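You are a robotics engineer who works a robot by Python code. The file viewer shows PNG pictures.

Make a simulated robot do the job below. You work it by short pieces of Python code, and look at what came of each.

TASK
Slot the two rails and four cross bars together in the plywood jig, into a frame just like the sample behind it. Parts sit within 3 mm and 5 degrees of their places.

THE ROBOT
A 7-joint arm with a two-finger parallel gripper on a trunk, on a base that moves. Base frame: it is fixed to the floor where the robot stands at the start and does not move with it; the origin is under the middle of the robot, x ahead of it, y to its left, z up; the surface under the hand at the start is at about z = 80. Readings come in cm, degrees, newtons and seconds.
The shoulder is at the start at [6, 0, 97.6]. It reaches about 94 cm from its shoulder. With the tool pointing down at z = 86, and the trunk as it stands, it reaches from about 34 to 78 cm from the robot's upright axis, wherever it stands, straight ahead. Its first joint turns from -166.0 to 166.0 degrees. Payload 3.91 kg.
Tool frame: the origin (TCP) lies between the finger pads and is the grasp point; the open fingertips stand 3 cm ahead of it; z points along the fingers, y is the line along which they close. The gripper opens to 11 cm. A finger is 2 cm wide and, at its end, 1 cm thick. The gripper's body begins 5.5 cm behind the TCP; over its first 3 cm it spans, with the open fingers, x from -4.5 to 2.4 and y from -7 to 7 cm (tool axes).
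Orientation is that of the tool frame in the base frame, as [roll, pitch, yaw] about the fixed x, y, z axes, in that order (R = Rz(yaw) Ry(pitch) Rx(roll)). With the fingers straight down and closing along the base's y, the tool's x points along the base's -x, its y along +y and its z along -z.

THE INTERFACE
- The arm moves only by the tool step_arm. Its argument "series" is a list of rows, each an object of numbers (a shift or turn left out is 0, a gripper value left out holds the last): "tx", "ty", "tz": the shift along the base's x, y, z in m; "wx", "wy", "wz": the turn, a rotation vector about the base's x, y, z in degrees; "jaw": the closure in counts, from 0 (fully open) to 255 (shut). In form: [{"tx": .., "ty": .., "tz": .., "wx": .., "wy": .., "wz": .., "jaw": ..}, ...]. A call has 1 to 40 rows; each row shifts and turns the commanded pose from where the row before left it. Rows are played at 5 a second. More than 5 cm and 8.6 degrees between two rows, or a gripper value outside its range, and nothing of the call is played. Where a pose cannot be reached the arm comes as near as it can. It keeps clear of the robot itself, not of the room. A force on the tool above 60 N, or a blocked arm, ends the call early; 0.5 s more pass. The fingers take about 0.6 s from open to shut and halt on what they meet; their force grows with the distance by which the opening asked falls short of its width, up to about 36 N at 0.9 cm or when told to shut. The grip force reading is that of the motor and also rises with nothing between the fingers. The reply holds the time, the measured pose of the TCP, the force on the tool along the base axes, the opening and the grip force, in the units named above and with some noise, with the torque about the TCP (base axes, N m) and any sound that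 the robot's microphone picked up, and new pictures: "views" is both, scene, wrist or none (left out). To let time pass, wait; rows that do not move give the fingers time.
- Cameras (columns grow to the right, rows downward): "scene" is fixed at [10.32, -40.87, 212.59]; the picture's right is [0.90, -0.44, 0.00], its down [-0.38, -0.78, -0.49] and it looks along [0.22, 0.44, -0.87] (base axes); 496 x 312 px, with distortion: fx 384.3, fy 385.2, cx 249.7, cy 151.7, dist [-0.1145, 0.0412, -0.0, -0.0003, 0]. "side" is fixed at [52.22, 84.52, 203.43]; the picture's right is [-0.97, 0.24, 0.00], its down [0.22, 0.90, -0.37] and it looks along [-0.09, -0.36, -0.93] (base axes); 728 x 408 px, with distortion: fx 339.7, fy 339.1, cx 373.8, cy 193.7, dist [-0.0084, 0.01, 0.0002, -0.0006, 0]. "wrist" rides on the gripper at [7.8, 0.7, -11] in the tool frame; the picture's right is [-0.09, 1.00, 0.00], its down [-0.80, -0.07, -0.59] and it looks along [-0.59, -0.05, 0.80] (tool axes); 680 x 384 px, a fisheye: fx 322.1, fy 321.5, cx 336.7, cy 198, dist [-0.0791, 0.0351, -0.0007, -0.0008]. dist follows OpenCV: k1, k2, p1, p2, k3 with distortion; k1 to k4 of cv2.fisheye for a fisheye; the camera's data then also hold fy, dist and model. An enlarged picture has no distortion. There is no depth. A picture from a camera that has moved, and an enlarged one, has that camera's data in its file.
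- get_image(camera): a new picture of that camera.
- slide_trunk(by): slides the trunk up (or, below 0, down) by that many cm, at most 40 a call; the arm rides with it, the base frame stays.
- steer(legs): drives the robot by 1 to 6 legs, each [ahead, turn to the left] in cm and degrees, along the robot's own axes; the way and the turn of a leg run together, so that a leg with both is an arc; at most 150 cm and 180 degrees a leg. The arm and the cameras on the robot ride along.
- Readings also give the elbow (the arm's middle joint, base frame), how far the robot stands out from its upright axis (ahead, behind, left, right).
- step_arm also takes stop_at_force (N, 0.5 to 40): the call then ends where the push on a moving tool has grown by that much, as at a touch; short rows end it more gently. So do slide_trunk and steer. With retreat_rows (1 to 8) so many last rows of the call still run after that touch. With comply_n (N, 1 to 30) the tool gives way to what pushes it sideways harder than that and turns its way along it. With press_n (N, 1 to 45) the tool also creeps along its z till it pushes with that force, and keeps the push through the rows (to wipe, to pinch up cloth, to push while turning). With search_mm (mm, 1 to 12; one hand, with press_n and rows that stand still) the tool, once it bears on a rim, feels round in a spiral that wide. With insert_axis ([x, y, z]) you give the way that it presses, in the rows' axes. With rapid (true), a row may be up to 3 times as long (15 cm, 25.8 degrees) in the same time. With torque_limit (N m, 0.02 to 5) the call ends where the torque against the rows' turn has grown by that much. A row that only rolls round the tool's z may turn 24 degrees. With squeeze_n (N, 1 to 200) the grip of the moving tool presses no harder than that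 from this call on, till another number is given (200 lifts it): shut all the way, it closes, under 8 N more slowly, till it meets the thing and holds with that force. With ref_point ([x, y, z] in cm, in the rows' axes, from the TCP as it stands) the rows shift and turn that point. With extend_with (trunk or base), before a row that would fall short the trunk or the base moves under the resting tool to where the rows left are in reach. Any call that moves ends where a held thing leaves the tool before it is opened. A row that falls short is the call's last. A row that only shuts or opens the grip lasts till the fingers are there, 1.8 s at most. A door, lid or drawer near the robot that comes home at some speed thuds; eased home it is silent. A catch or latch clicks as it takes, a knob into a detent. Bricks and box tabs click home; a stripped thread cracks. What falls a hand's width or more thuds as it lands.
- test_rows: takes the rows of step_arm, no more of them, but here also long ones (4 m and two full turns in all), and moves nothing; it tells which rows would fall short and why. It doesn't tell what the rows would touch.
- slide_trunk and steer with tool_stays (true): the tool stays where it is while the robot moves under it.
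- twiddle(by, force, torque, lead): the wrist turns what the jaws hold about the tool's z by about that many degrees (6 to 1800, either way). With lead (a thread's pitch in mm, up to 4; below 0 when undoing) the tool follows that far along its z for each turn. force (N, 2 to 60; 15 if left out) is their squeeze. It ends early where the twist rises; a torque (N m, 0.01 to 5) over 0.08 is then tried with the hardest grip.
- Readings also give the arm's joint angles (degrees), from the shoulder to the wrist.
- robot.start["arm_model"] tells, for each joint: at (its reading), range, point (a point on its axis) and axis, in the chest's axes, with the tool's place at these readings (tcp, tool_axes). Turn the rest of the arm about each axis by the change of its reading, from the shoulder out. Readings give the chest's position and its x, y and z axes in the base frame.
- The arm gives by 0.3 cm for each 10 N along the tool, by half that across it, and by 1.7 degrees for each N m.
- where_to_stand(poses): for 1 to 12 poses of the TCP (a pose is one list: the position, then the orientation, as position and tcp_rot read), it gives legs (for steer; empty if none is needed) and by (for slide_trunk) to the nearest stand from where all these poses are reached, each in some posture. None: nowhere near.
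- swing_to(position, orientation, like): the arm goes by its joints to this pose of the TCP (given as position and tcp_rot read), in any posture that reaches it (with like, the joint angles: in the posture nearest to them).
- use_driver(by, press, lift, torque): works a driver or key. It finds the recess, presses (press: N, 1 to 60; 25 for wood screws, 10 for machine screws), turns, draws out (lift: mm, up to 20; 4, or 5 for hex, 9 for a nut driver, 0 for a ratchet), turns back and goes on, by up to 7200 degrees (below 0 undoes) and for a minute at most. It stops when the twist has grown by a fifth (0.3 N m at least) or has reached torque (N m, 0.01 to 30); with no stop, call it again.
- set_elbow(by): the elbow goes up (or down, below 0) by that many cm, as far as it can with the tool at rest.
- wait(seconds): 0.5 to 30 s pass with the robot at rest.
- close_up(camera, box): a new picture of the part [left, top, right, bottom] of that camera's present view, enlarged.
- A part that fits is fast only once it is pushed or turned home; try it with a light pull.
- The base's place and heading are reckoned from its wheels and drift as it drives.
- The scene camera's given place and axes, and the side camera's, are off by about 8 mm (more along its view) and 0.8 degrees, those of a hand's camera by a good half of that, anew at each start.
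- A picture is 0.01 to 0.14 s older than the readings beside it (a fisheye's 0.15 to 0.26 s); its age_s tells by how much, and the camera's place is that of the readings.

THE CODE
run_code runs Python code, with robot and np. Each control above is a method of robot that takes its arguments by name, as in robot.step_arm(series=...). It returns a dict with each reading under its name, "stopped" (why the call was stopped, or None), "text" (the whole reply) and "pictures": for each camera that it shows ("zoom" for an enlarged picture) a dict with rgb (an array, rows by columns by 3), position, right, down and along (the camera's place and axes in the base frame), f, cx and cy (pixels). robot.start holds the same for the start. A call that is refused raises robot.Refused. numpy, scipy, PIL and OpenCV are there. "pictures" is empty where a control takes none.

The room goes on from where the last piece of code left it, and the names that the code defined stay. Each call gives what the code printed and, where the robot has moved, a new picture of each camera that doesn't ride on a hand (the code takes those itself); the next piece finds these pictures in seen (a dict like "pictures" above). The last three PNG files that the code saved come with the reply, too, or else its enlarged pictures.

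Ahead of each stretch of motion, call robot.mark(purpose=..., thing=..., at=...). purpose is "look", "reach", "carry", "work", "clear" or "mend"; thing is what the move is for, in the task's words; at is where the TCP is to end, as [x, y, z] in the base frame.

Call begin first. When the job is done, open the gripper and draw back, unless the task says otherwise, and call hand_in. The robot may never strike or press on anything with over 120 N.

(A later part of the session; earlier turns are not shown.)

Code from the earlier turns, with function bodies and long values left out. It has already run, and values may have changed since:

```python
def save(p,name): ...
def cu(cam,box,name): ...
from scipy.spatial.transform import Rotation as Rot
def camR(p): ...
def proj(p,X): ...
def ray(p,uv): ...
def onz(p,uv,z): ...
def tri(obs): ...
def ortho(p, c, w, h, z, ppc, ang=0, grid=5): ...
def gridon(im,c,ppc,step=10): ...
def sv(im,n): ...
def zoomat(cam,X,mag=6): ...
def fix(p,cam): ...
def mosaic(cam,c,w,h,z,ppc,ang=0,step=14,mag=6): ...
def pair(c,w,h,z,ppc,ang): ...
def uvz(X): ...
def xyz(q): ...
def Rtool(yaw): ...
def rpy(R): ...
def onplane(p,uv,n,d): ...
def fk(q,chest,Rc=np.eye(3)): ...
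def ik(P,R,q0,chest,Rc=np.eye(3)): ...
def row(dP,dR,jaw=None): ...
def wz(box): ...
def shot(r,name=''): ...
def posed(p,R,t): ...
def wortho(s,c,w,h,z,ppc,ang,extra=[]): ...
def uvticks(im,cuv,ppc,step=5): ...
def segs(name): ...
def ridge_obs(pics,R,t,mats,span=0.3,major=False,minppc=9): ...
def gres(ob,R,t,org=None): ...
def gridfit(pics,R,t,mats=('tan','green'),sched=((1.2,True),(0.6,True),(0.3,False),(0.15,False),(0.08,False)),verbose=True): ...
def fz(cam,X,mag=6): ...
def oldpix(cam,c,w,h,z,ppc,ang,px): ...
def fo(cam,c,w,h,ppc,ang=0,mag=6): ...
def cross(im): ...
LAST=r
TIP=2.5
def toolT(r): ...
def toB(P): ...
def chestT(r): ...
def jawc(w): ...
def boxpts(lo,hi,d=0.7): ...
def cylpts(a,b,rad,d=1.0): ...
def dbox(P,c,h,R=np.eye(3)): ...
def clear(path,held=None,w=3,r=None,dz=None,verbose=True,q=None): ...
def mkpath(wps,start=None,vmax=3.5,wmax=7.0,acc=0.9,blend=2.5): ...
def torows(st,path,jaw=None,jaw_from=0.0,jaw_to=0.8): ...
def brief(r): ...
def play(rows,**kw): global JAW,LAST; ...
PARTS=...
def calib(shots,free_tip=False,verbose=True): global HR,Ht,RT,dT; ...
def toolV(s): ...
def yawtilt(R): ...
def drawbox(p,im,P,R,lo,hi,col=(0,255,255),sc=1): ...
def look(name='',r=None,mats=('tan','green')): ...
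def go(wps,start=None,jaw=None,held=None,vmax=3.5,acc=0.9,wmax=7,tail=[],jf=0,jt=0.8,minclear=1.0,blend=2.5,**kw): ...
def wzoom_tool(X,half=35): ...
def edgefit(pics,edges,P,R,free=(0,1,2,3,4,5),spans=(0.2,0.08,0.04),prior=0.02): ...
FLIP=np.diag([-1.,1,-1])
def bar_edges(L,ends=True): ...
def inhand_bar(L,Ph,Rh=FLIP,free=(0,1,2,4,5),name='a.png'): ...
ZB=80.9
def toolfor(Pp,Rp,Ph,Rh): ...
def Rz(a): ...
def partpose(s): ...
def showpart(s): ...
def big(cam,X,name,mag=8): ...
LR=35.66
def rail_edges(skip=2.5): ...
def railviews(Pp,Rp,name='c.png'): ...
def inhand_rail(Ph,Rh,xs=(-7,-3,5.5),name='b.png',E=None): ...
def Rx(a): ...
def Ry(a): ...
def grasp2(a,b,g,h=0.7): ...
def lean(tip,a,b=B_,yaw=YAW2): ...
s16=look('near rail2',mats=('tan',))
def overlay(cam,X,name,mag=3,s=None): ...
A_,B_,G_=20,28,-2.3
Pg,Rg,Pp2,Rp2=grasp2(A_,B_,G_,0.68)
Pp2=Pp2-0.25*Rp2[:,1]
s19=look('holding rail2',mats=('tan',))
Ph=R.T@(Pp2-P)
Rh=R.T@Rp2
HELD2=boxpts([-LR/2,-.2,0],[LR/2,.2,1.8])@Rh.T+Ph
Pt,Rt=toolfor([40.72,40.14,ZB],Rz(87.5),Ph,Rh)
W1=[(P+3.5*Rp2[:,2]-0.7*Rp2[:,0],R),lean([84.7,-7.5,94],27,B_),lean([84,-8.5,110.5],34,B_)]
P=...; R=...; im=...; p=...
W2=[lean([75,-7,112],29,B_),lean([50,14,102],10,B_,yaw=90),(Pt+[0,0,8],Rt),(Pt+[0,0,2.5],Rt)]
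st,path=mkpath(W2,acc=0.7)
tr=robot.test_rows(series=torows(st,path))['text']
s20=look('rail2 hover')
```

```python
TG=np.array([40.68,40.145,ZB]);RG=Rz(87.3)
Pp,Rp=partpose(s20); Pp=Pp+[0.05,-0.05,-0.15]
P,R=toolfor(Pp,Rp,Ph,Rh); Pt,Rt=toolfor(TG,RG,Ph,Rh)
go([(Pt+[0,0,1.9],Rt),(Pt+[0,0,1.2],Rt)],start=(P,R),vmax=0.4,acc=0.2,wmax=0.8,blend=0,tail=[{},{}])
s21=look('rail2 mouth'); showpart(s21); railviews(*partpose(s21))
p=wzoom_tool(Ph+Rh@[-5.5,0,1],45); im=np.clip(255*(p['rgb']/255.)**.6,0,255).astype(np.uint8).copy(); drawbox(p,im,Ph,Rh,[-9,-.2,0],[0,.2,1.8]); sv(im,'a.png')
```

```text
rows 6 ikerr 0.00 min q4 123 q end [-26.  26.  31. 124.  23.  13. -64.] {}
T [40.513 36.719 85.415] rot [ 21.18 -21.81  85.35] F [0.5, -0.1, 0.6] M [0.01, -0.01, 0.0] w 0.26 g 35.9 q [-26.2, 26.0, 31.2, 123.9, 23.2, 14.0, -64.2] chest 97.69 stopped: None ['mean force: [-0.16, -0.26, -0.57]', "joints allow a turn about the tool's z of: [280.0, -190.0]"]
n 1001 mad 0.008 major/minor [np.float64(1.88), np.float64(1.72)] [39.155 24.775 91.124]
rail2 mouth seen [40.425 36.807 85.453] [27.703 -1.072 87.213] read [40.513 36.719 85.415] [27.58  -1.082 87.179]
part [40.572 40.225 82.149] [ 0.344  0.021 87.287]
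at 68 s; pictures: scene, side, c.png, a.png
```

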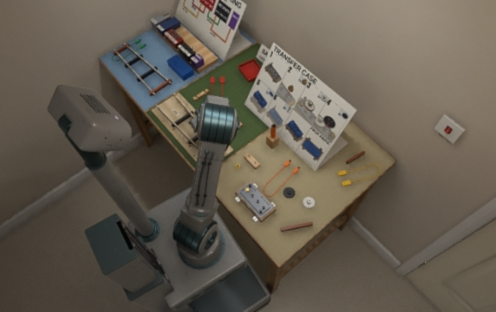

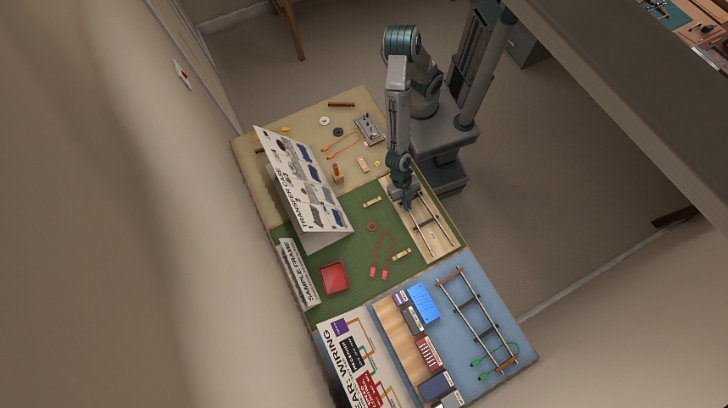

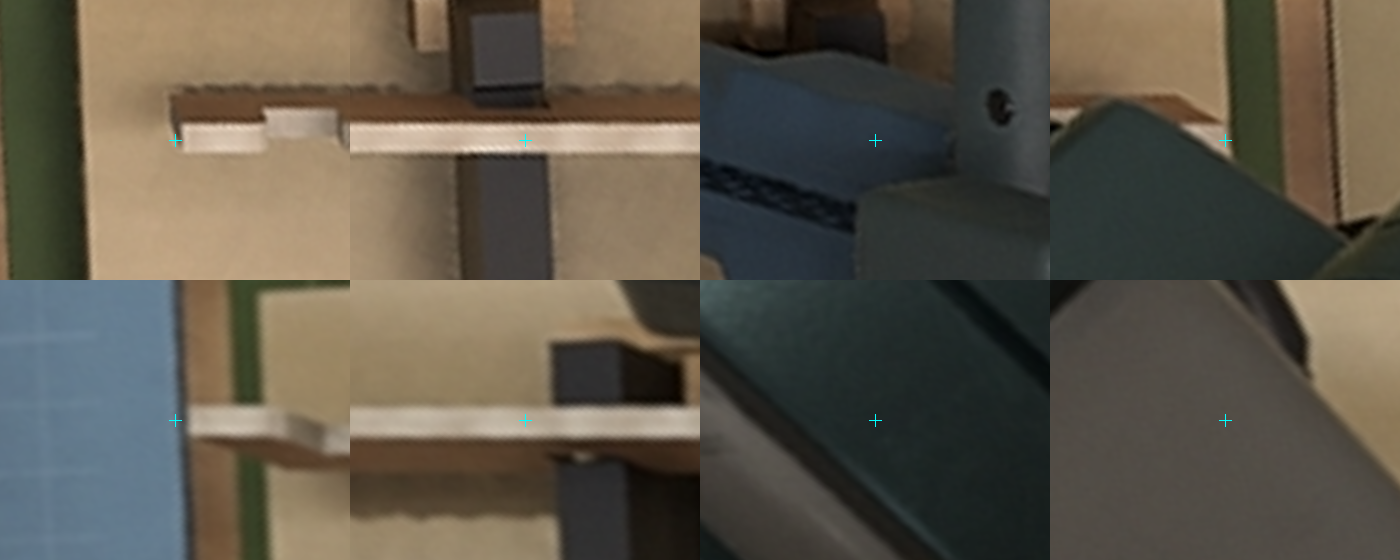

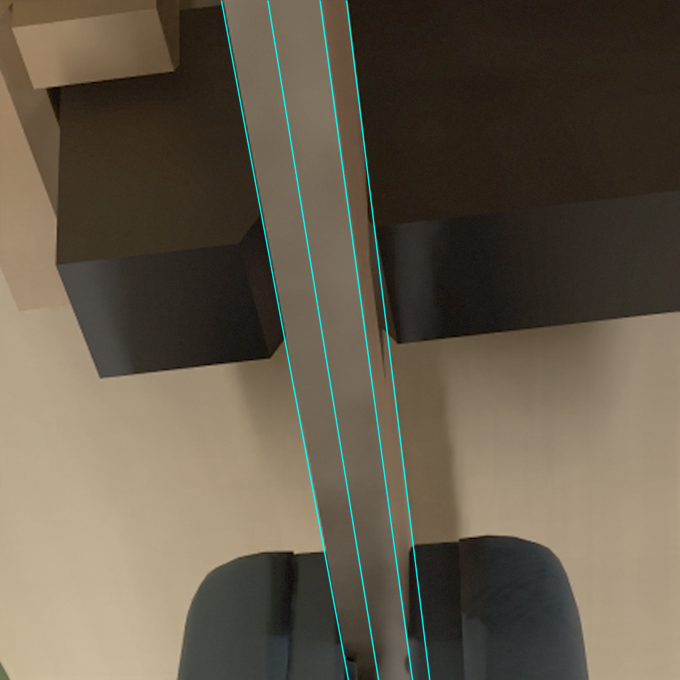

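```python
Ph=Ph+Rh@[-0.09,-0.015,-0.1]
P,R=toolV(s21)
go([(P+[0.07,0,-0.2],R),(P+[0.07,0,-1.6],R)],start=(P,R),vmax=0.2,acc=0.2,wmax=0.6,blend=0,stop_at_force=10)
s22=look('rail2 in'); showpart(s22); railviews(TG,RG)
p=wzoom_tool(Ph+Rh@[-5.5,0,1],45); im=np.clip(255*(p['rgb']/255.)**.6,0,255).astype(np.uint8).copy(); sv(im,'a.png')
```

```text
rows 10 ikerr 0.00 min q4 124 q end [-26.  29.  31. 124.  23.  11. -65.] {}
T [40.384 36.618 84.305] rot [ 21.17 -22.    85.58] F [-0.4, -1.3, -0.2] M [0.01, 0.0, -0.03] w 0.26 g 35.5 q [-25.8, 27.7, 31.7, 124.2, 22.8, 11.9, -64.8] chest 97.68 stopped: stopped in row 10: the force on the tool changed by as much as was asked; the commanded pose now lies on the row's line, as far along as the tool got ["joints allow a turn about the tool's z of: [280.0, -190.0]", "stopped in row 10: the force on the tool changed by as much as was asked; the commanded pose now lies on the row's line, as far along as the tool got"]
n 932 mad 0.008 major/minor [np.float64(1.87), np.float64(1.6)] [39.215 24.791 89.942]
rail2 in seen [40.489 36.84  84.307] [27.853 -1.252 87.373] read [40.384 36.618 84.305] [27.676 -1.15  87.43 ]
part [40.655 40.176 80.912] [ 0.103 -0.138 87.388]
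at 71 s; pictures: scene, side, c.png, a.png
```

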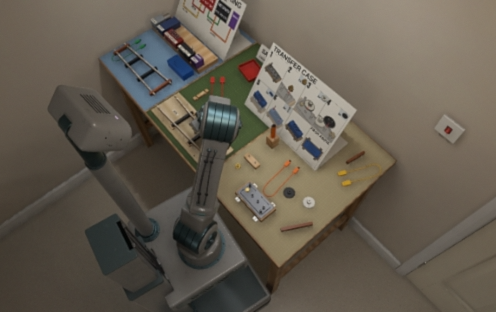

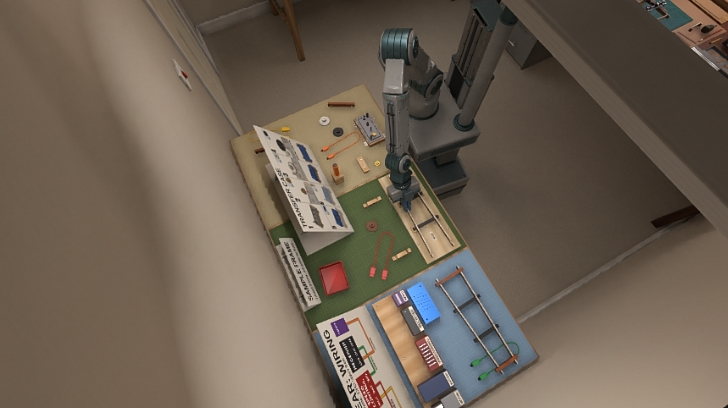

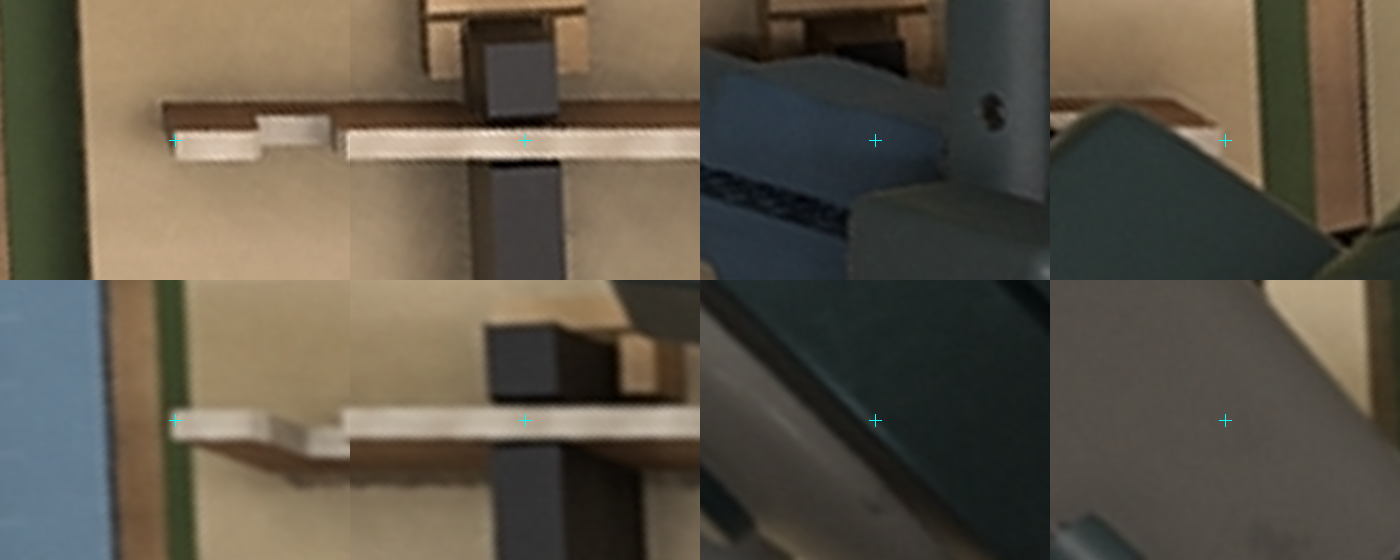

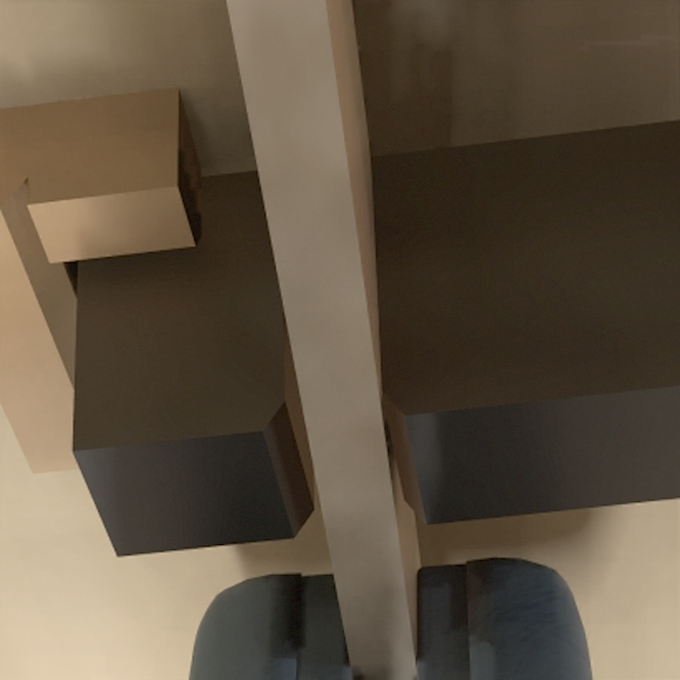

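```python
P,R=toolV(s22)
c,yaw,Lb=PARTS['lbrown']
W=[(P+[0,-1,6],R),([44,12,95],Rz(40)@Ry(-10)@FLIP),([c[0]+.5,c[1]+1,93],Rtool(yaw)),([*c,85.5],Rtool(yaw))]
st,path=mkpath(W,start=(P,R)); clear(path); tr=robot.test_rows(series=torows(st,path))['text']; print(tr); assert 'every row' in tr
robot.mark(purpose='clear',thing='second rail',at=toB(W[0][0]))
play([{'jaw':jawc(1.3)},{'jaw':jawc(2.6)}])
robot.mark(purpose='reach',thing='long brown cross bar',at=toB([*c,82.9]))
go(W,start=(P,R),tail=[{}])
s23=look('over lbrown',mats=('tan',)); save(s23['full'],'a.png'); sv(cross(wortho(s23,c,6,14,81.8,60,yaw)),'b.png')
def endviews(name='c.png'):
    sv(np.hstack([cross(fo(cam,[37,v,82.7],5,13,70,mag=7)) for v in (56.15,24.15) for cam in ['side','scene']]),name)
endviews()
```

```text
rows 25 ikerr 0.00 min q4 124 q end [ 12.  13. -10. 134.   4.  33.  -4.] {'case': (5.1, 'fingers', 23)}
every row is in reach
T [40.336 36.671 84.315] rot [ 21.17 -22.    85.58] F [-0.1, 0.8, -0.1] M [0.0, 0.0, 0.02] w 2.58 g 0.0 q [-25.8, 27.7, 31.8, 124.3, 22.8, 11.8, -64.8] chest 97.69 stopped: None ['mean force: [0.2, 0.12, -0.21]', "joints allow a turn about the tool's z of: [280.0, -190.0]"]
rows 25 ikerr 0.00 min q4 124 q end [ 12.  13. -10. 134.   4.  33.  -4.] {'case': (5.3, 'fingers', 24)}
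T [ 41.352 -18.003  85.565] rot [  0.08   0.29 -28.89] F [0.2, -0.4, 0.2] M [0.01, -0.03, 0.0] w 2.58 g 0.1 q [11.4, 13.2, -10.5, 134.3, 4.5, 33.0, -4.2] chest 97.69 stopped: None ["joints allow a turn about the tool's z of: [240.0, -240.0]"]
n 722 mad 0.009 major/minor [np.float64(1.55), np.float64(1.69)] [ 34.615 -13.478  96.216]
over lbrown seen [ 41.277 -17.981  85.544] [  0.152   0.205 -28.931] read [ 41.352 -18.003  85.565] [  0.145   0.263 -28.895]
at 77 s; pictures: scene, side, a.png, b.png, c.png
```

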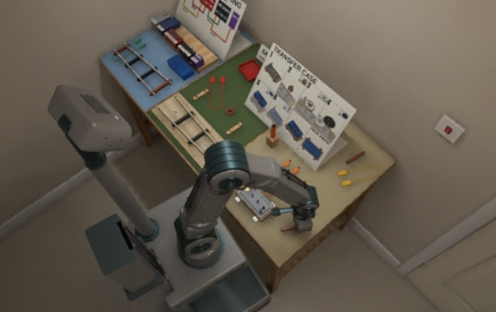

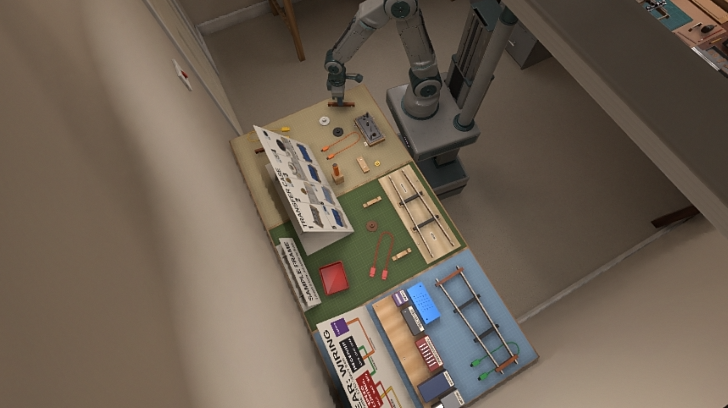

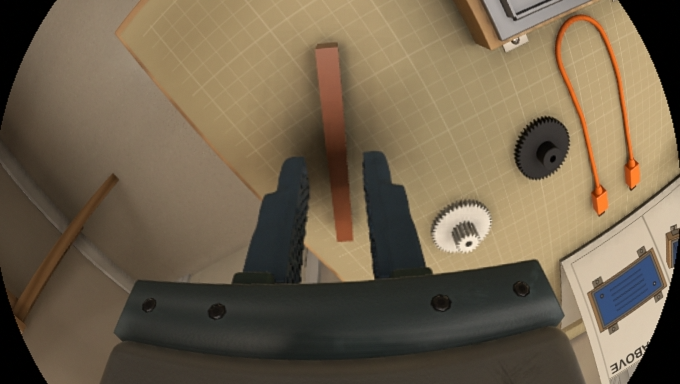

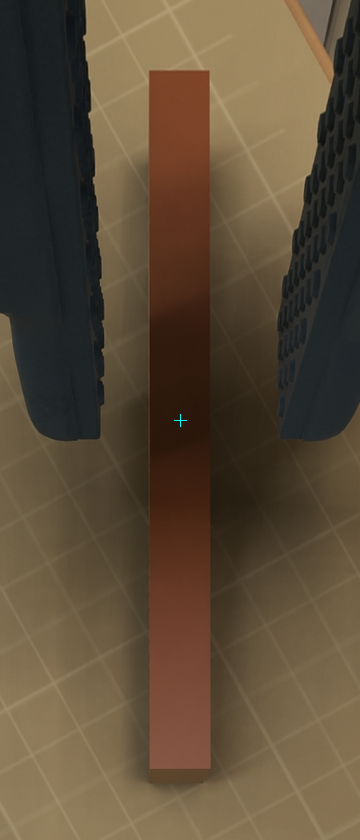

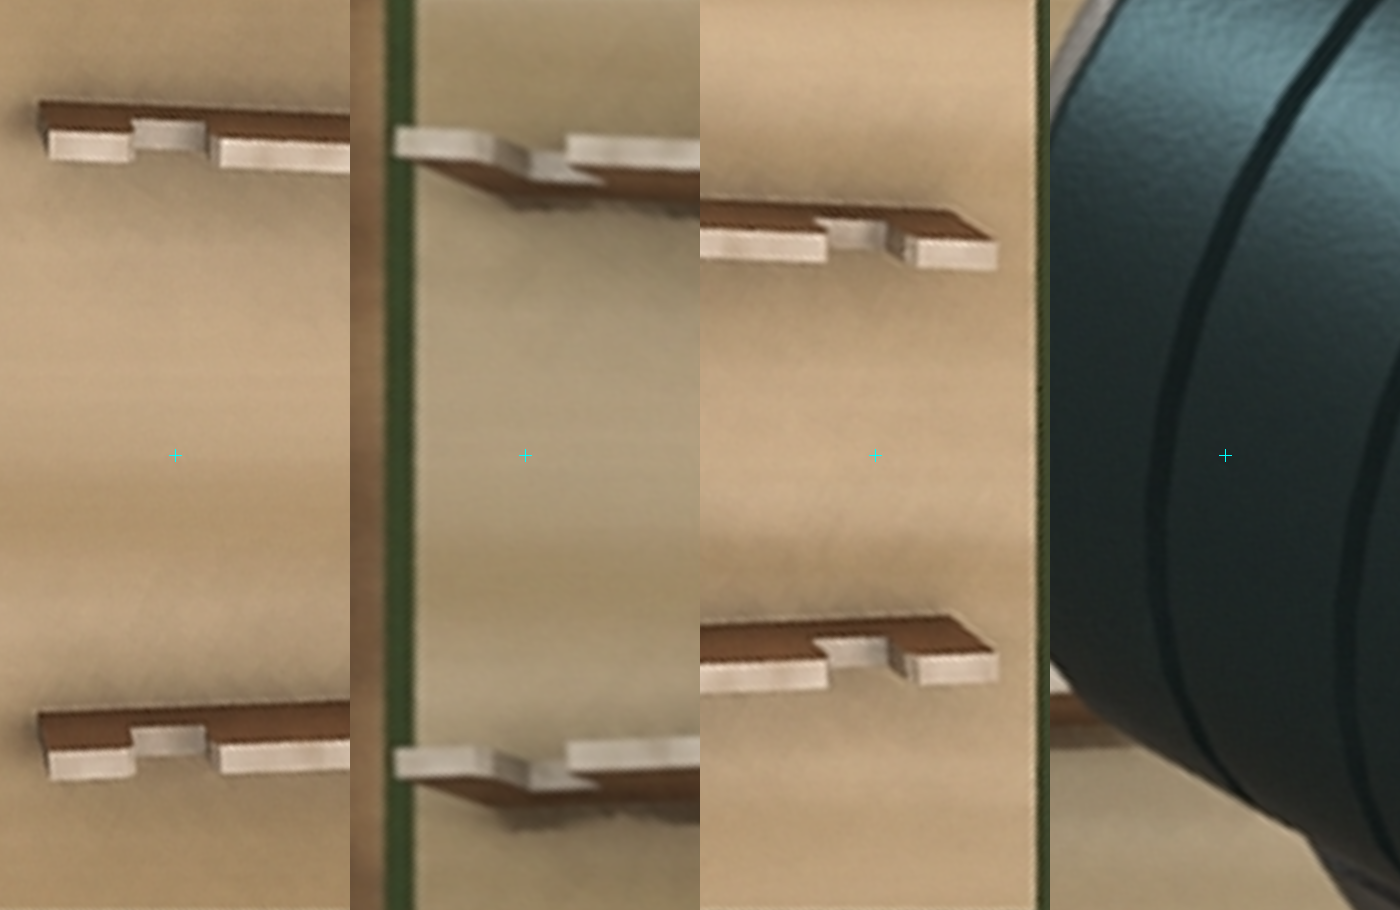

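```python
go([([*c,82.9],Rtool(yaw))],start=toolV(s23),vmax=1.5,acc=0.5,tail=[{'jaw':jawc(1.9)},{'jaw':jawc(1.3)},{'jaw':255},{}])
assert 0.7<LAST['gripper_width']<1.1
s24=look('holding lbrown',mats=('tan',))
P,R=toolV(s24); Ph=R.T@(np.r_[c,80]-P); print(Ph); Ph[1]=0
Ph,Rh=inhand_bar(Lb,Ph,free=(0,1,4,5))
HELD=boxpts([-5.9,-.5,1.1],[5.9,.5,3])
TG=np.array([37.0,56.15,ZB]);RG=Rz(0)
Pt,Rt=toolfor(TG,RG,Ph,Rh)
W=[(P+[1,0,9],R),([45,0,93],Rtool(-20)),([42,28,92],Rtool(-8)),(Pt+[0,-1,7],Rt),(Pt+[0,0,2.4],Rt)]
st,path=mkpath(W,start=(P,R)); tr=robot.test_rows(series=torows(st,path))['text']; print(tr); assert 'every row' in tr
robot.mark(purpose='carry',thing='long brown cross bar',at=toB(Pt))
go(W,start=(P,R),held=HELD,tail=[{}])
s25=look('lbrown hover',mats=('green',))
Ph,Rh=inhand_bar(Lb,Ph,Rh,free=(0,1,4,5)); showpart(s25); save(s25['full'],'b.png')
Pp,Rp=partpose(s25); sv(np.hstack([cross(fo(cam,Pp+Rp@[s*Lb/2,0,1.8],5,5,70)) for s in (1,-1) for cam in ['side','scene']]),'c.png')
```

```text
rows 5 ikerr 0.00 min q4 134 q end [ 12.  17. -10. 135.   6.  28.  -5.] {'case': (4.4, 'hand', 4)}
T [ 41.422 -18.092  82.855] rot [  0.05   0.2  -28.89] F [0.2, -0.2, 0.6] M [0.01, -0.03, 0.0] w 0.9 g 36.1 q [12.4, 17.2, -9.7, 135.1, 6.1, 28.3, -6.0] chest 97.69 stopped: None ['mean force: [-0.13, -0.11, 0.11]', "joints allow a turn about the tool's z of: [240.0, -240.0]"]
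n 549 mad 0.008 major/minor [np.float64(1.53), np.float64(1.69)] [ 34.674 -13.632  93.473]
holding lbrown seen [ 41.35  -18.134  82.809] [  0.129   0.149 -28.89 ] read [ 41.422 -18.092  82.855] [  0.097   0.175 -28.895]
[0.125 0.18  2.809]
edgefit n 48 mad 0.002 p90 0.019
in hand [0.121 0.002 2.809] [-0.    -0.198 -0.091]
every row is in reach
rows 30 ikerr 0.00 min q4 71 q end [-63.  49.  20.  71. -16.  63.  76.] {'case': (3.8, 'held', 5)}
T [37.184 56.227 86.365] rot [-0.2 -0.1 -0.1] F [-0.5, -0.2, -0.8] M [-0.01, -0.02, 0.03] w 0.9 g 35.8 q [-63.1, 49.1, 19.3, 70.5, -16.4, 63.0, 76.0] chest 97.69 stopped: None ["joints allow a turn about the tool's z of: [130.0, -270.0]"]
n 261 mad 0.006 major/minor [np.float64(2.14), np.float64(1.8)] [28.983 57.098 96.906]
lbrown hover seen [37.068 56.329 86.296] [-0.14  -0.17  -0.135] read [37.184 56.227 86.365] [-0.2   -0.1   -0.095]
edgefit n 48 mad 0.003 p90 0.025
in hand [ 0.118 -0.004  2.809] [-0.    -0.218 -0.066]
part [36.959 56.318 83.486] [-0.139 -0.388 -0.201]
at 86 s; pictures: scene, side, a.png, b.png, c.png
```

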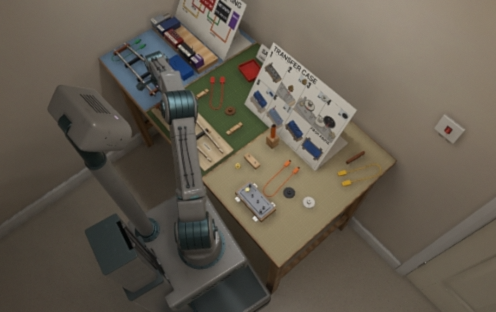

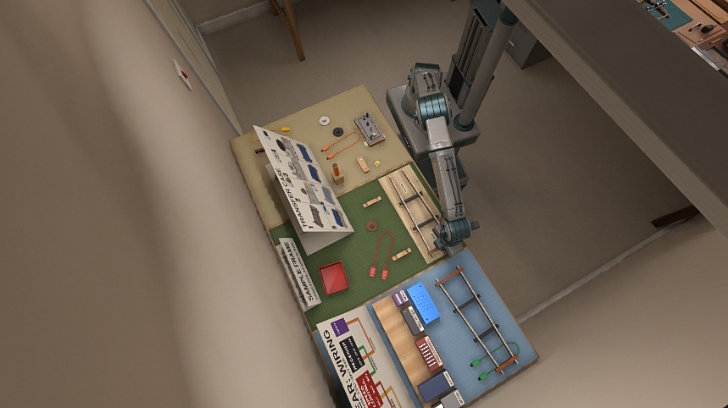

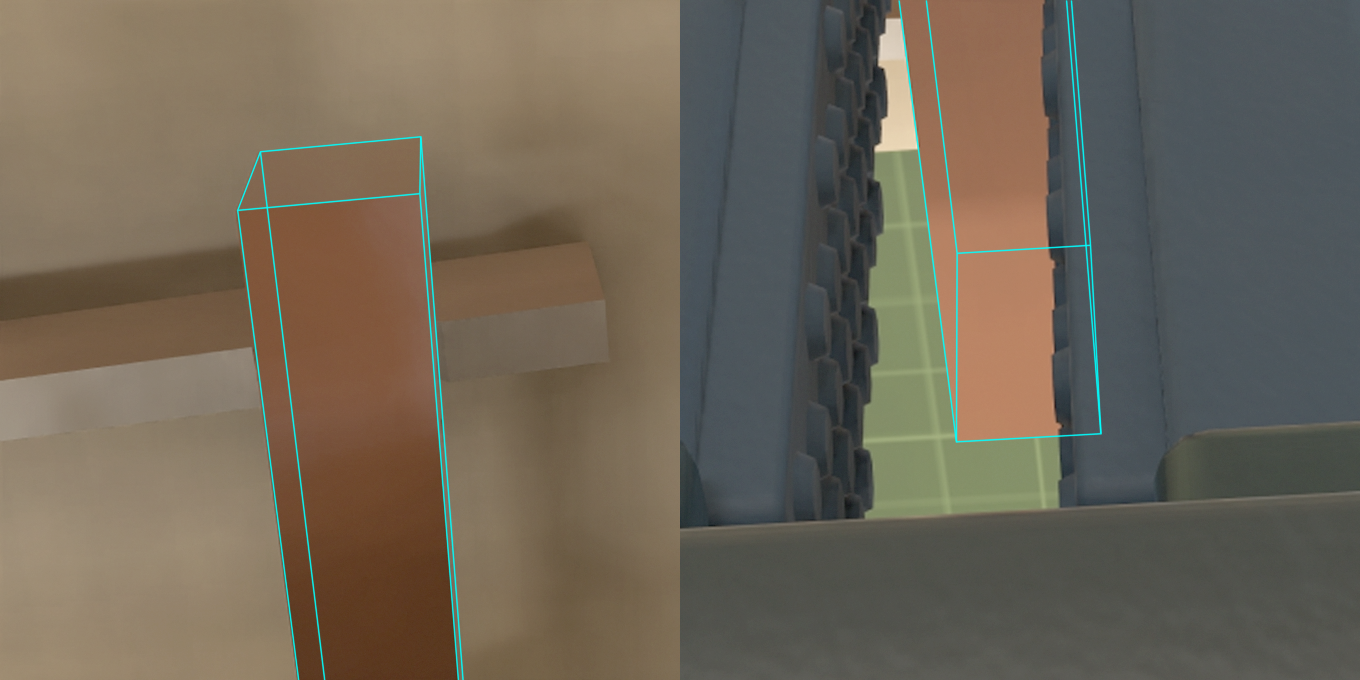

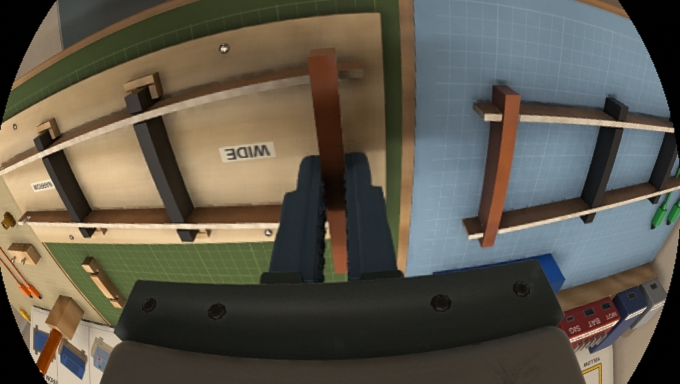

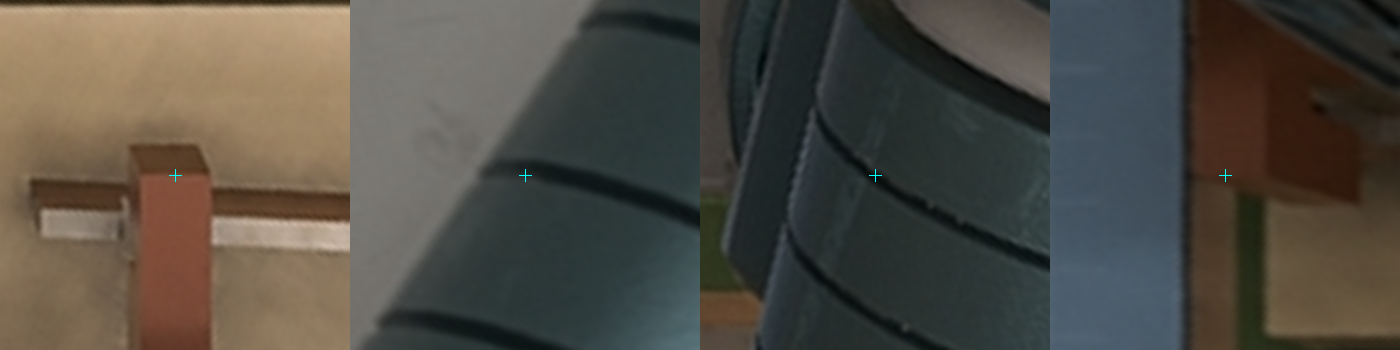

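```python
def insert(s,TG,RG,name,mats=('green',)):
    P,R=toolV(s); Pt,Rt=toolfor(TG,RG,Ph,Rh); k=0.65
    Pm=P+(Pt-P)*k; Rm=Rot.from_rotvec(Rot.from_matrix(Rt@R.T).as_rotvec()*k).as_matrix()@R
    go([([*Pm[:2],Pt[2]+2.0],Rm),([*Pm[:2],Pt[2]+1.2],Rm)],start=(P,R),vmax=0.4,acc=0.2,wmax=0.8,blend=0,stop_at_force=6,tail=[{}])
    s=look(name+' mouth',mats=mats); showpart(s); Pp,Rp=partpose(s)
    if LAST['stopped'] or np.abs(Pp[:2]-TG[:2]).max()>0.16: print('paused'); return s
    P,R=toolV(s); Pm=P+(TG-Pp)*0.6
    go([([*Pm[:2],P[2]-0.2],R),([*Pm[:2],Pt[2]-0.5],R)],start=(P,R),vmax=0.2,acc=0.2,wmax=0.6,blend=0,stop_at_force=10)
    s=look(name+' in',mats=mats); showpart(s); return s
s26=insert(s25,TG,RG,'lbrown')
save(wzoom_tool(Ph+Rh@[-Lb/2+1,0,1.5],45),'a.png'); big('side',[39,56,82],'b.png'); endviews()
```

```text
rows 6 ikerr 0.00 min q4 70 q end [-63.  50.  19.  71. -17.  62.  76.] {}
T [37.186 56.196 84.695] rot [ 0.2  0.3 -0.1] F [0.0, 0.8, -1.4] M [0.0, -0.03, 0.0] w 0.9 g 35.9 q [-62.6, 49.9, 19.3, 71.7, -16.3, 60.9, 75.7] chest 97.69 stopped: None ["joints allow a turn about the tool's z of: [130.0, -270.0]"]
n 144 mad 0.006 major/minor [np.float64(1.54), np.float64(1.77)] [29.228 56.802 95.429]
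lbrown mouth seen [37.215 56.09  84.739] [ 0.168  0.366 -0.136] read [37.186 56.196 84.695] [ 0.2    0.3   -0.095]
part [37.079 56.095 81.931] [ 0.166  0.149 -0.202]
rows 9 ikerr 0.00 min q4 71 q end [-63.  51.  19.  72. -17.  59.  76.] {}
T [37.346 56.176 83.785] rot [ 0.3  0.2 -0.1] F [0.0, -1.7, 7.9] M [-0.07, -0.07, -0.01] w 0.9 g 36.1 q [-62.9, 50.8, 18.9, 71.8, -16.6, 59.9, 75.9] chest 97.7 stopped: None ["joints allow a turn about the tool's z of: [130.0, -270.0]"]
n 63 mad 0.003 major/minor [np.float64(1.53), np.float64(1.78)] [29.192 56.892 94.409]
lbrown in seen [37.202 56.19  83.736] [ 0.239  0.236 -0.158] read [37.346 56.176 83.785] [ 0.3    0.2   -0.095]
part [37.073 56.198 80.927] [ 0.238  0.02  -0.225]
at 90 s; pictures: scene, side, a.png, b.png, c.png
```

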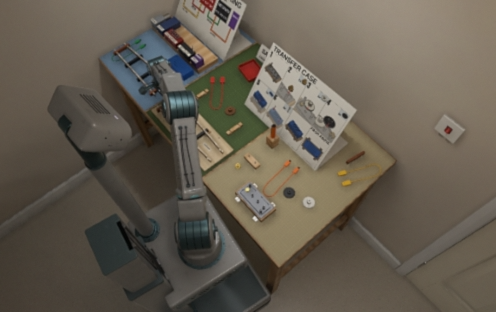

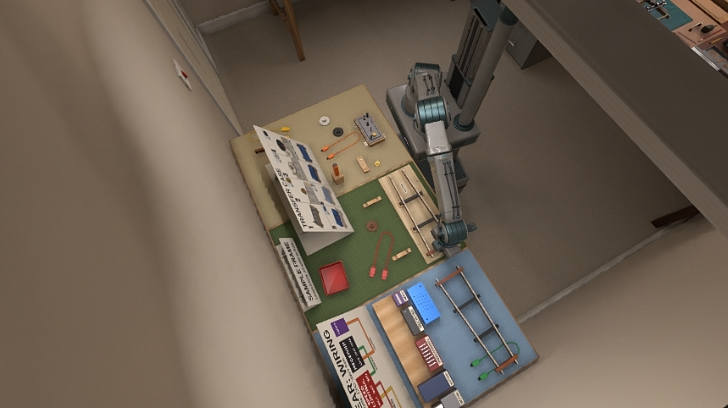

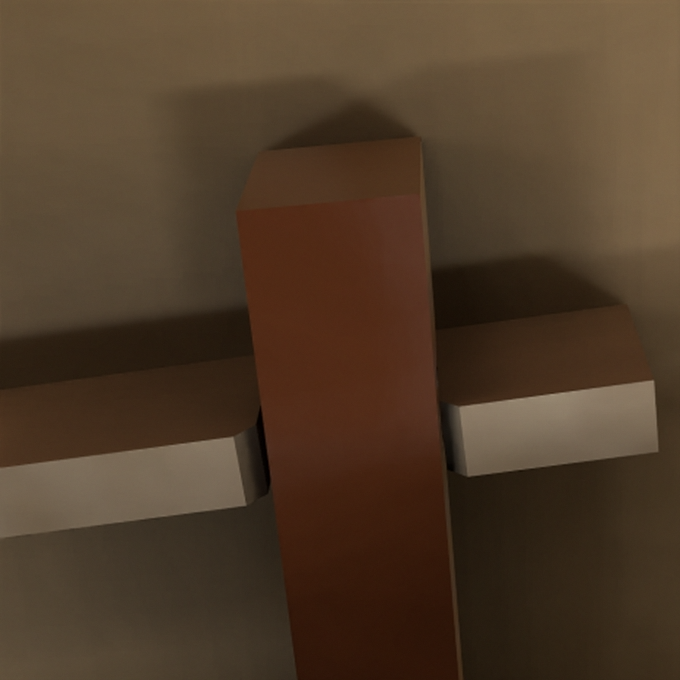

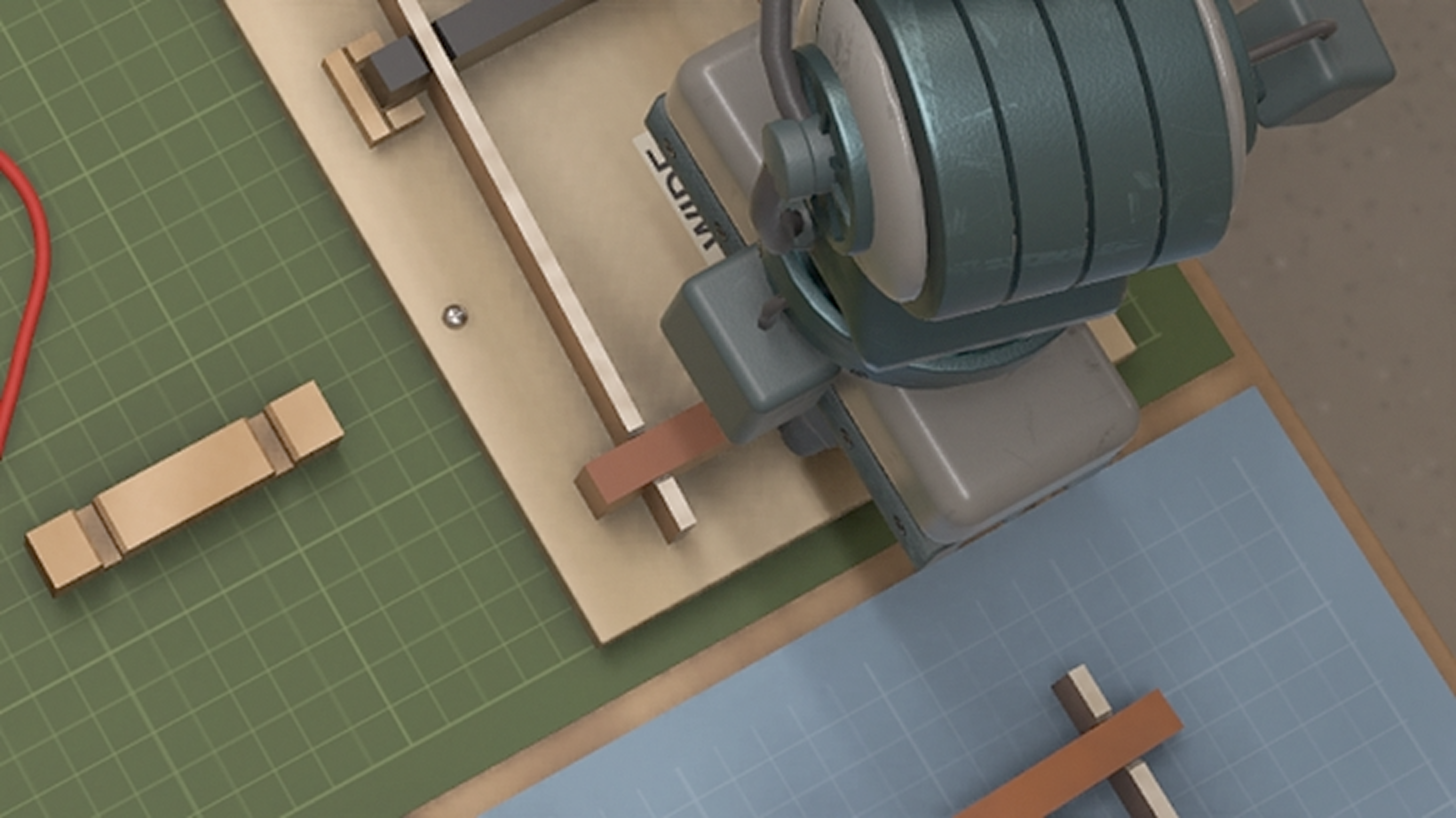

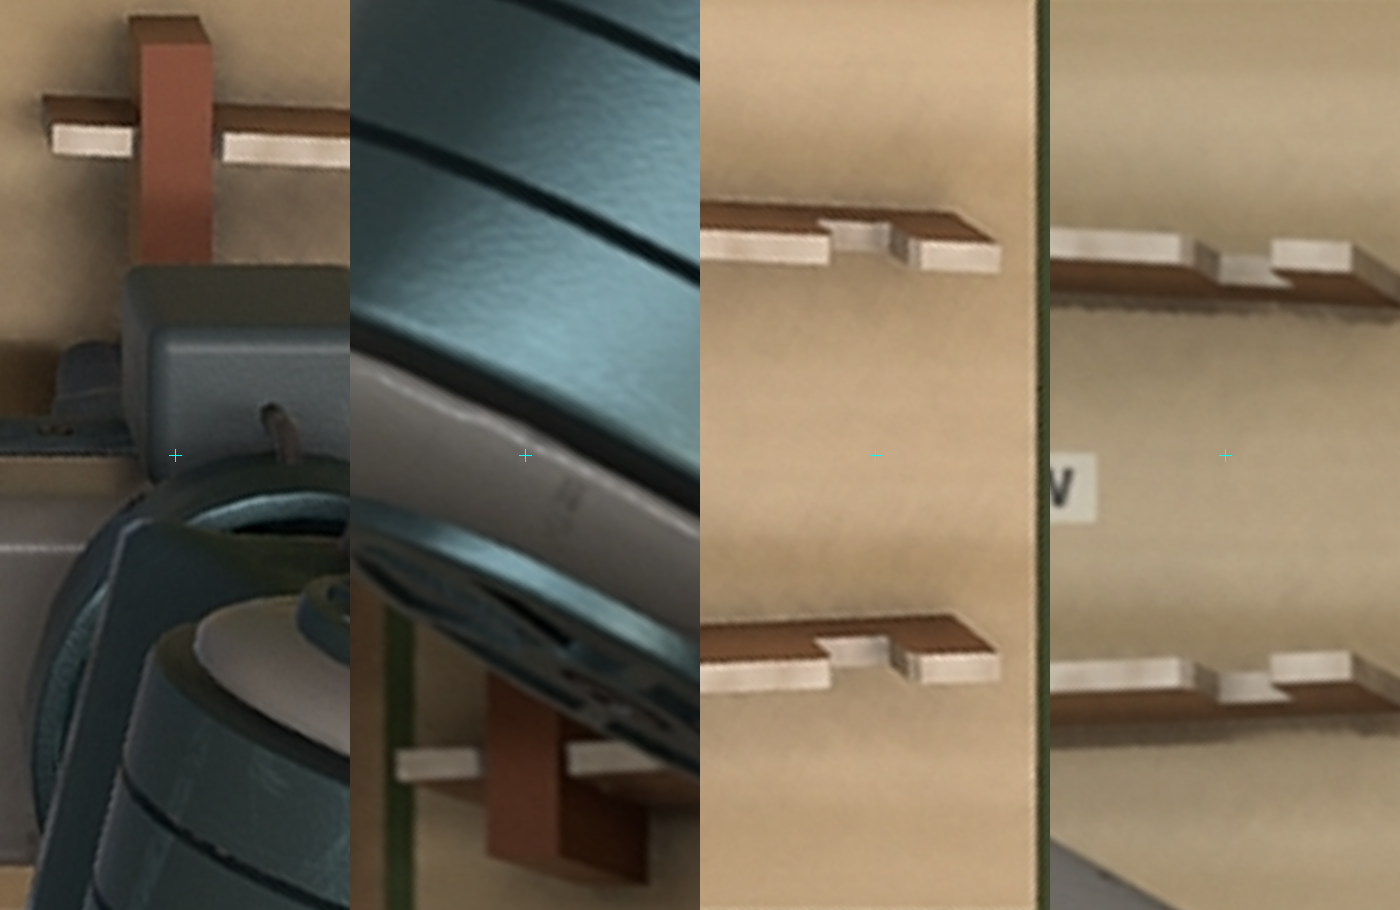

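```python
c,yaw,Lb=PARTS['sbrown']
sv(np.hstack([cross(fo('scene',[*c,81.8],6,12,60,yaw)),cross(wortho(s16,c,6,12,81.8,60,yaw))]),'a.png')
for a in (0,4,7):
    R=Rz(yaw)@Rx(a)@FLIP; P=np.r_[c,80.45]-R[:,2]*TIP
    clear([(P+[0,0,6],R),(P+[0,0,3],R),(P,R)],w=2.4,q=np.array([0,60,0,45,0,70,0.]))
```

```text
rows 3 ikerr 0.00 min q4 51 q end [ 2. 59. -0. 54.  0. 67. -1.] {'placard': (-0.1, 'wrist', 1)}
rows 3 ikerr 0.00 min q4 50 q end [ 4. 59.  2. 54.  3. 67. -3.] {'placard': (1.5, 'wrist', 1)}
rows 3 ikerr 0.00 min q4 50 q end [ 5. 59.  3. 54.  4. 67. -5.] {'placard': (2.6, 'wrist', 1)}
at 90 s; pictures: a.png
```

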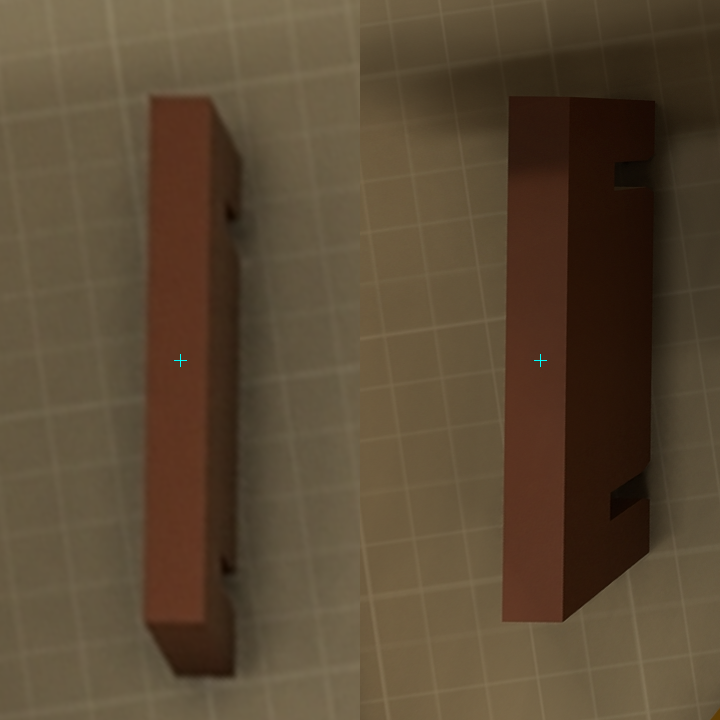

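```python
c=np.array([78.475,-12.686]);yaw=-9.06;Lb=8.75
Rs=Rz(yaw)@Rx(5); Rg=Rs@FLIP; Pps=np.r_[c,80.044]; Pg=Pps+Rs@[0,0,2.95]
P,R=toolV(s26); P=P+[0,0,-0.05]
W=[(P+[0,0,7],R),([43,18,93],Rtool(-3)),([54,-12,92],Rg),([70,-15.5,90],Rg),(Pg+Rs@[-.5,-.5,5],Rg),(Pg+Rs@[0,0,2.5],Rg)]
st,path=mkpath(W,start=(P,R)); bb,q=clear(path); tr=robot.test_rows(series=torows(st,path)[:40])['text']; print(tr); assert 'every row' in tr and min(v[0] for v in bb.values())>1.5
robot.mark(purpose='clear',thing='long brown cross bar',at=toB(W[0][0]))
play([{'tz':0.002},{'jaw':jawc(1.6)},{'jaw':jawc(2.5)}])
robot.mark(purpose='reach',thing='short brown cross bar',at=toB(Pg))
go(W,start=(P,R),tail=[{}])
s27=look('over sbrown',mats=('tan',)); save(s27['full'],'a.png'); P,R=toolV(s27); print(Rs.T@(P-Pg)); endviews(); overlay('scene',[76,-10,95],'b.png',4)
```

```text
rows 34 ikerr 0.00 min q4 53 q end [ 3. 58. -1. 53.  6. 70. -4.] {'placard': (2.0, 'wrist', 33)}
every row is in reach
T [37.096 56.208 83.495] rot [ 0.2  0.1 -0.1] F [0.9, 0.9, 2.5] M [-0.01, -0.03, -0.02] w 2.44 g 0.2 q [-63.0, 50.8, 18.8, 72.0, -16.7, 59.6, 76.1] chest 97.69 stopped: None ['mean force: [0.1, 0.73, 2.8]', "joints allow a turn about the tool's z of: [130.0, -270.0]"]
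rows 34 ikerr 0.00 min q4 53 q end [ 3. 58. -1. 53.  6. 70. -4.] {'placard': (2.0, 'wrist', 33)}
T [ 78.506 -13.134  85.195] rot [ 4.91 -0.18 -8.8 ] F [-0.1, -0.1, 0.3] M [-0.02, 0.01, -0.02] w 2.49 g 0.1 q [3.2, 57.8, -1.0, 52.8, 6.2, 69.9, -4.8] chest 97.69 stopped: None ["joints allow a turn about the tool's z of: [190.0, -190.0]"]
n 621 mad 0.009 major/minor [np.float64(1.62), np.float64(1.76)] [ 70.478 -12.202  95.796]
over sbrown seen [ 78.453 -13.25   85.125] [ 4.876 -0.682 -8.856] read [ 78.506 -13.134  85.195] [ 4.873 -0.552 -8.803]
[ 0.067 -0.116  2.161]
at 98 s; pictures: scene, side, a.png, c.png, b.png
```

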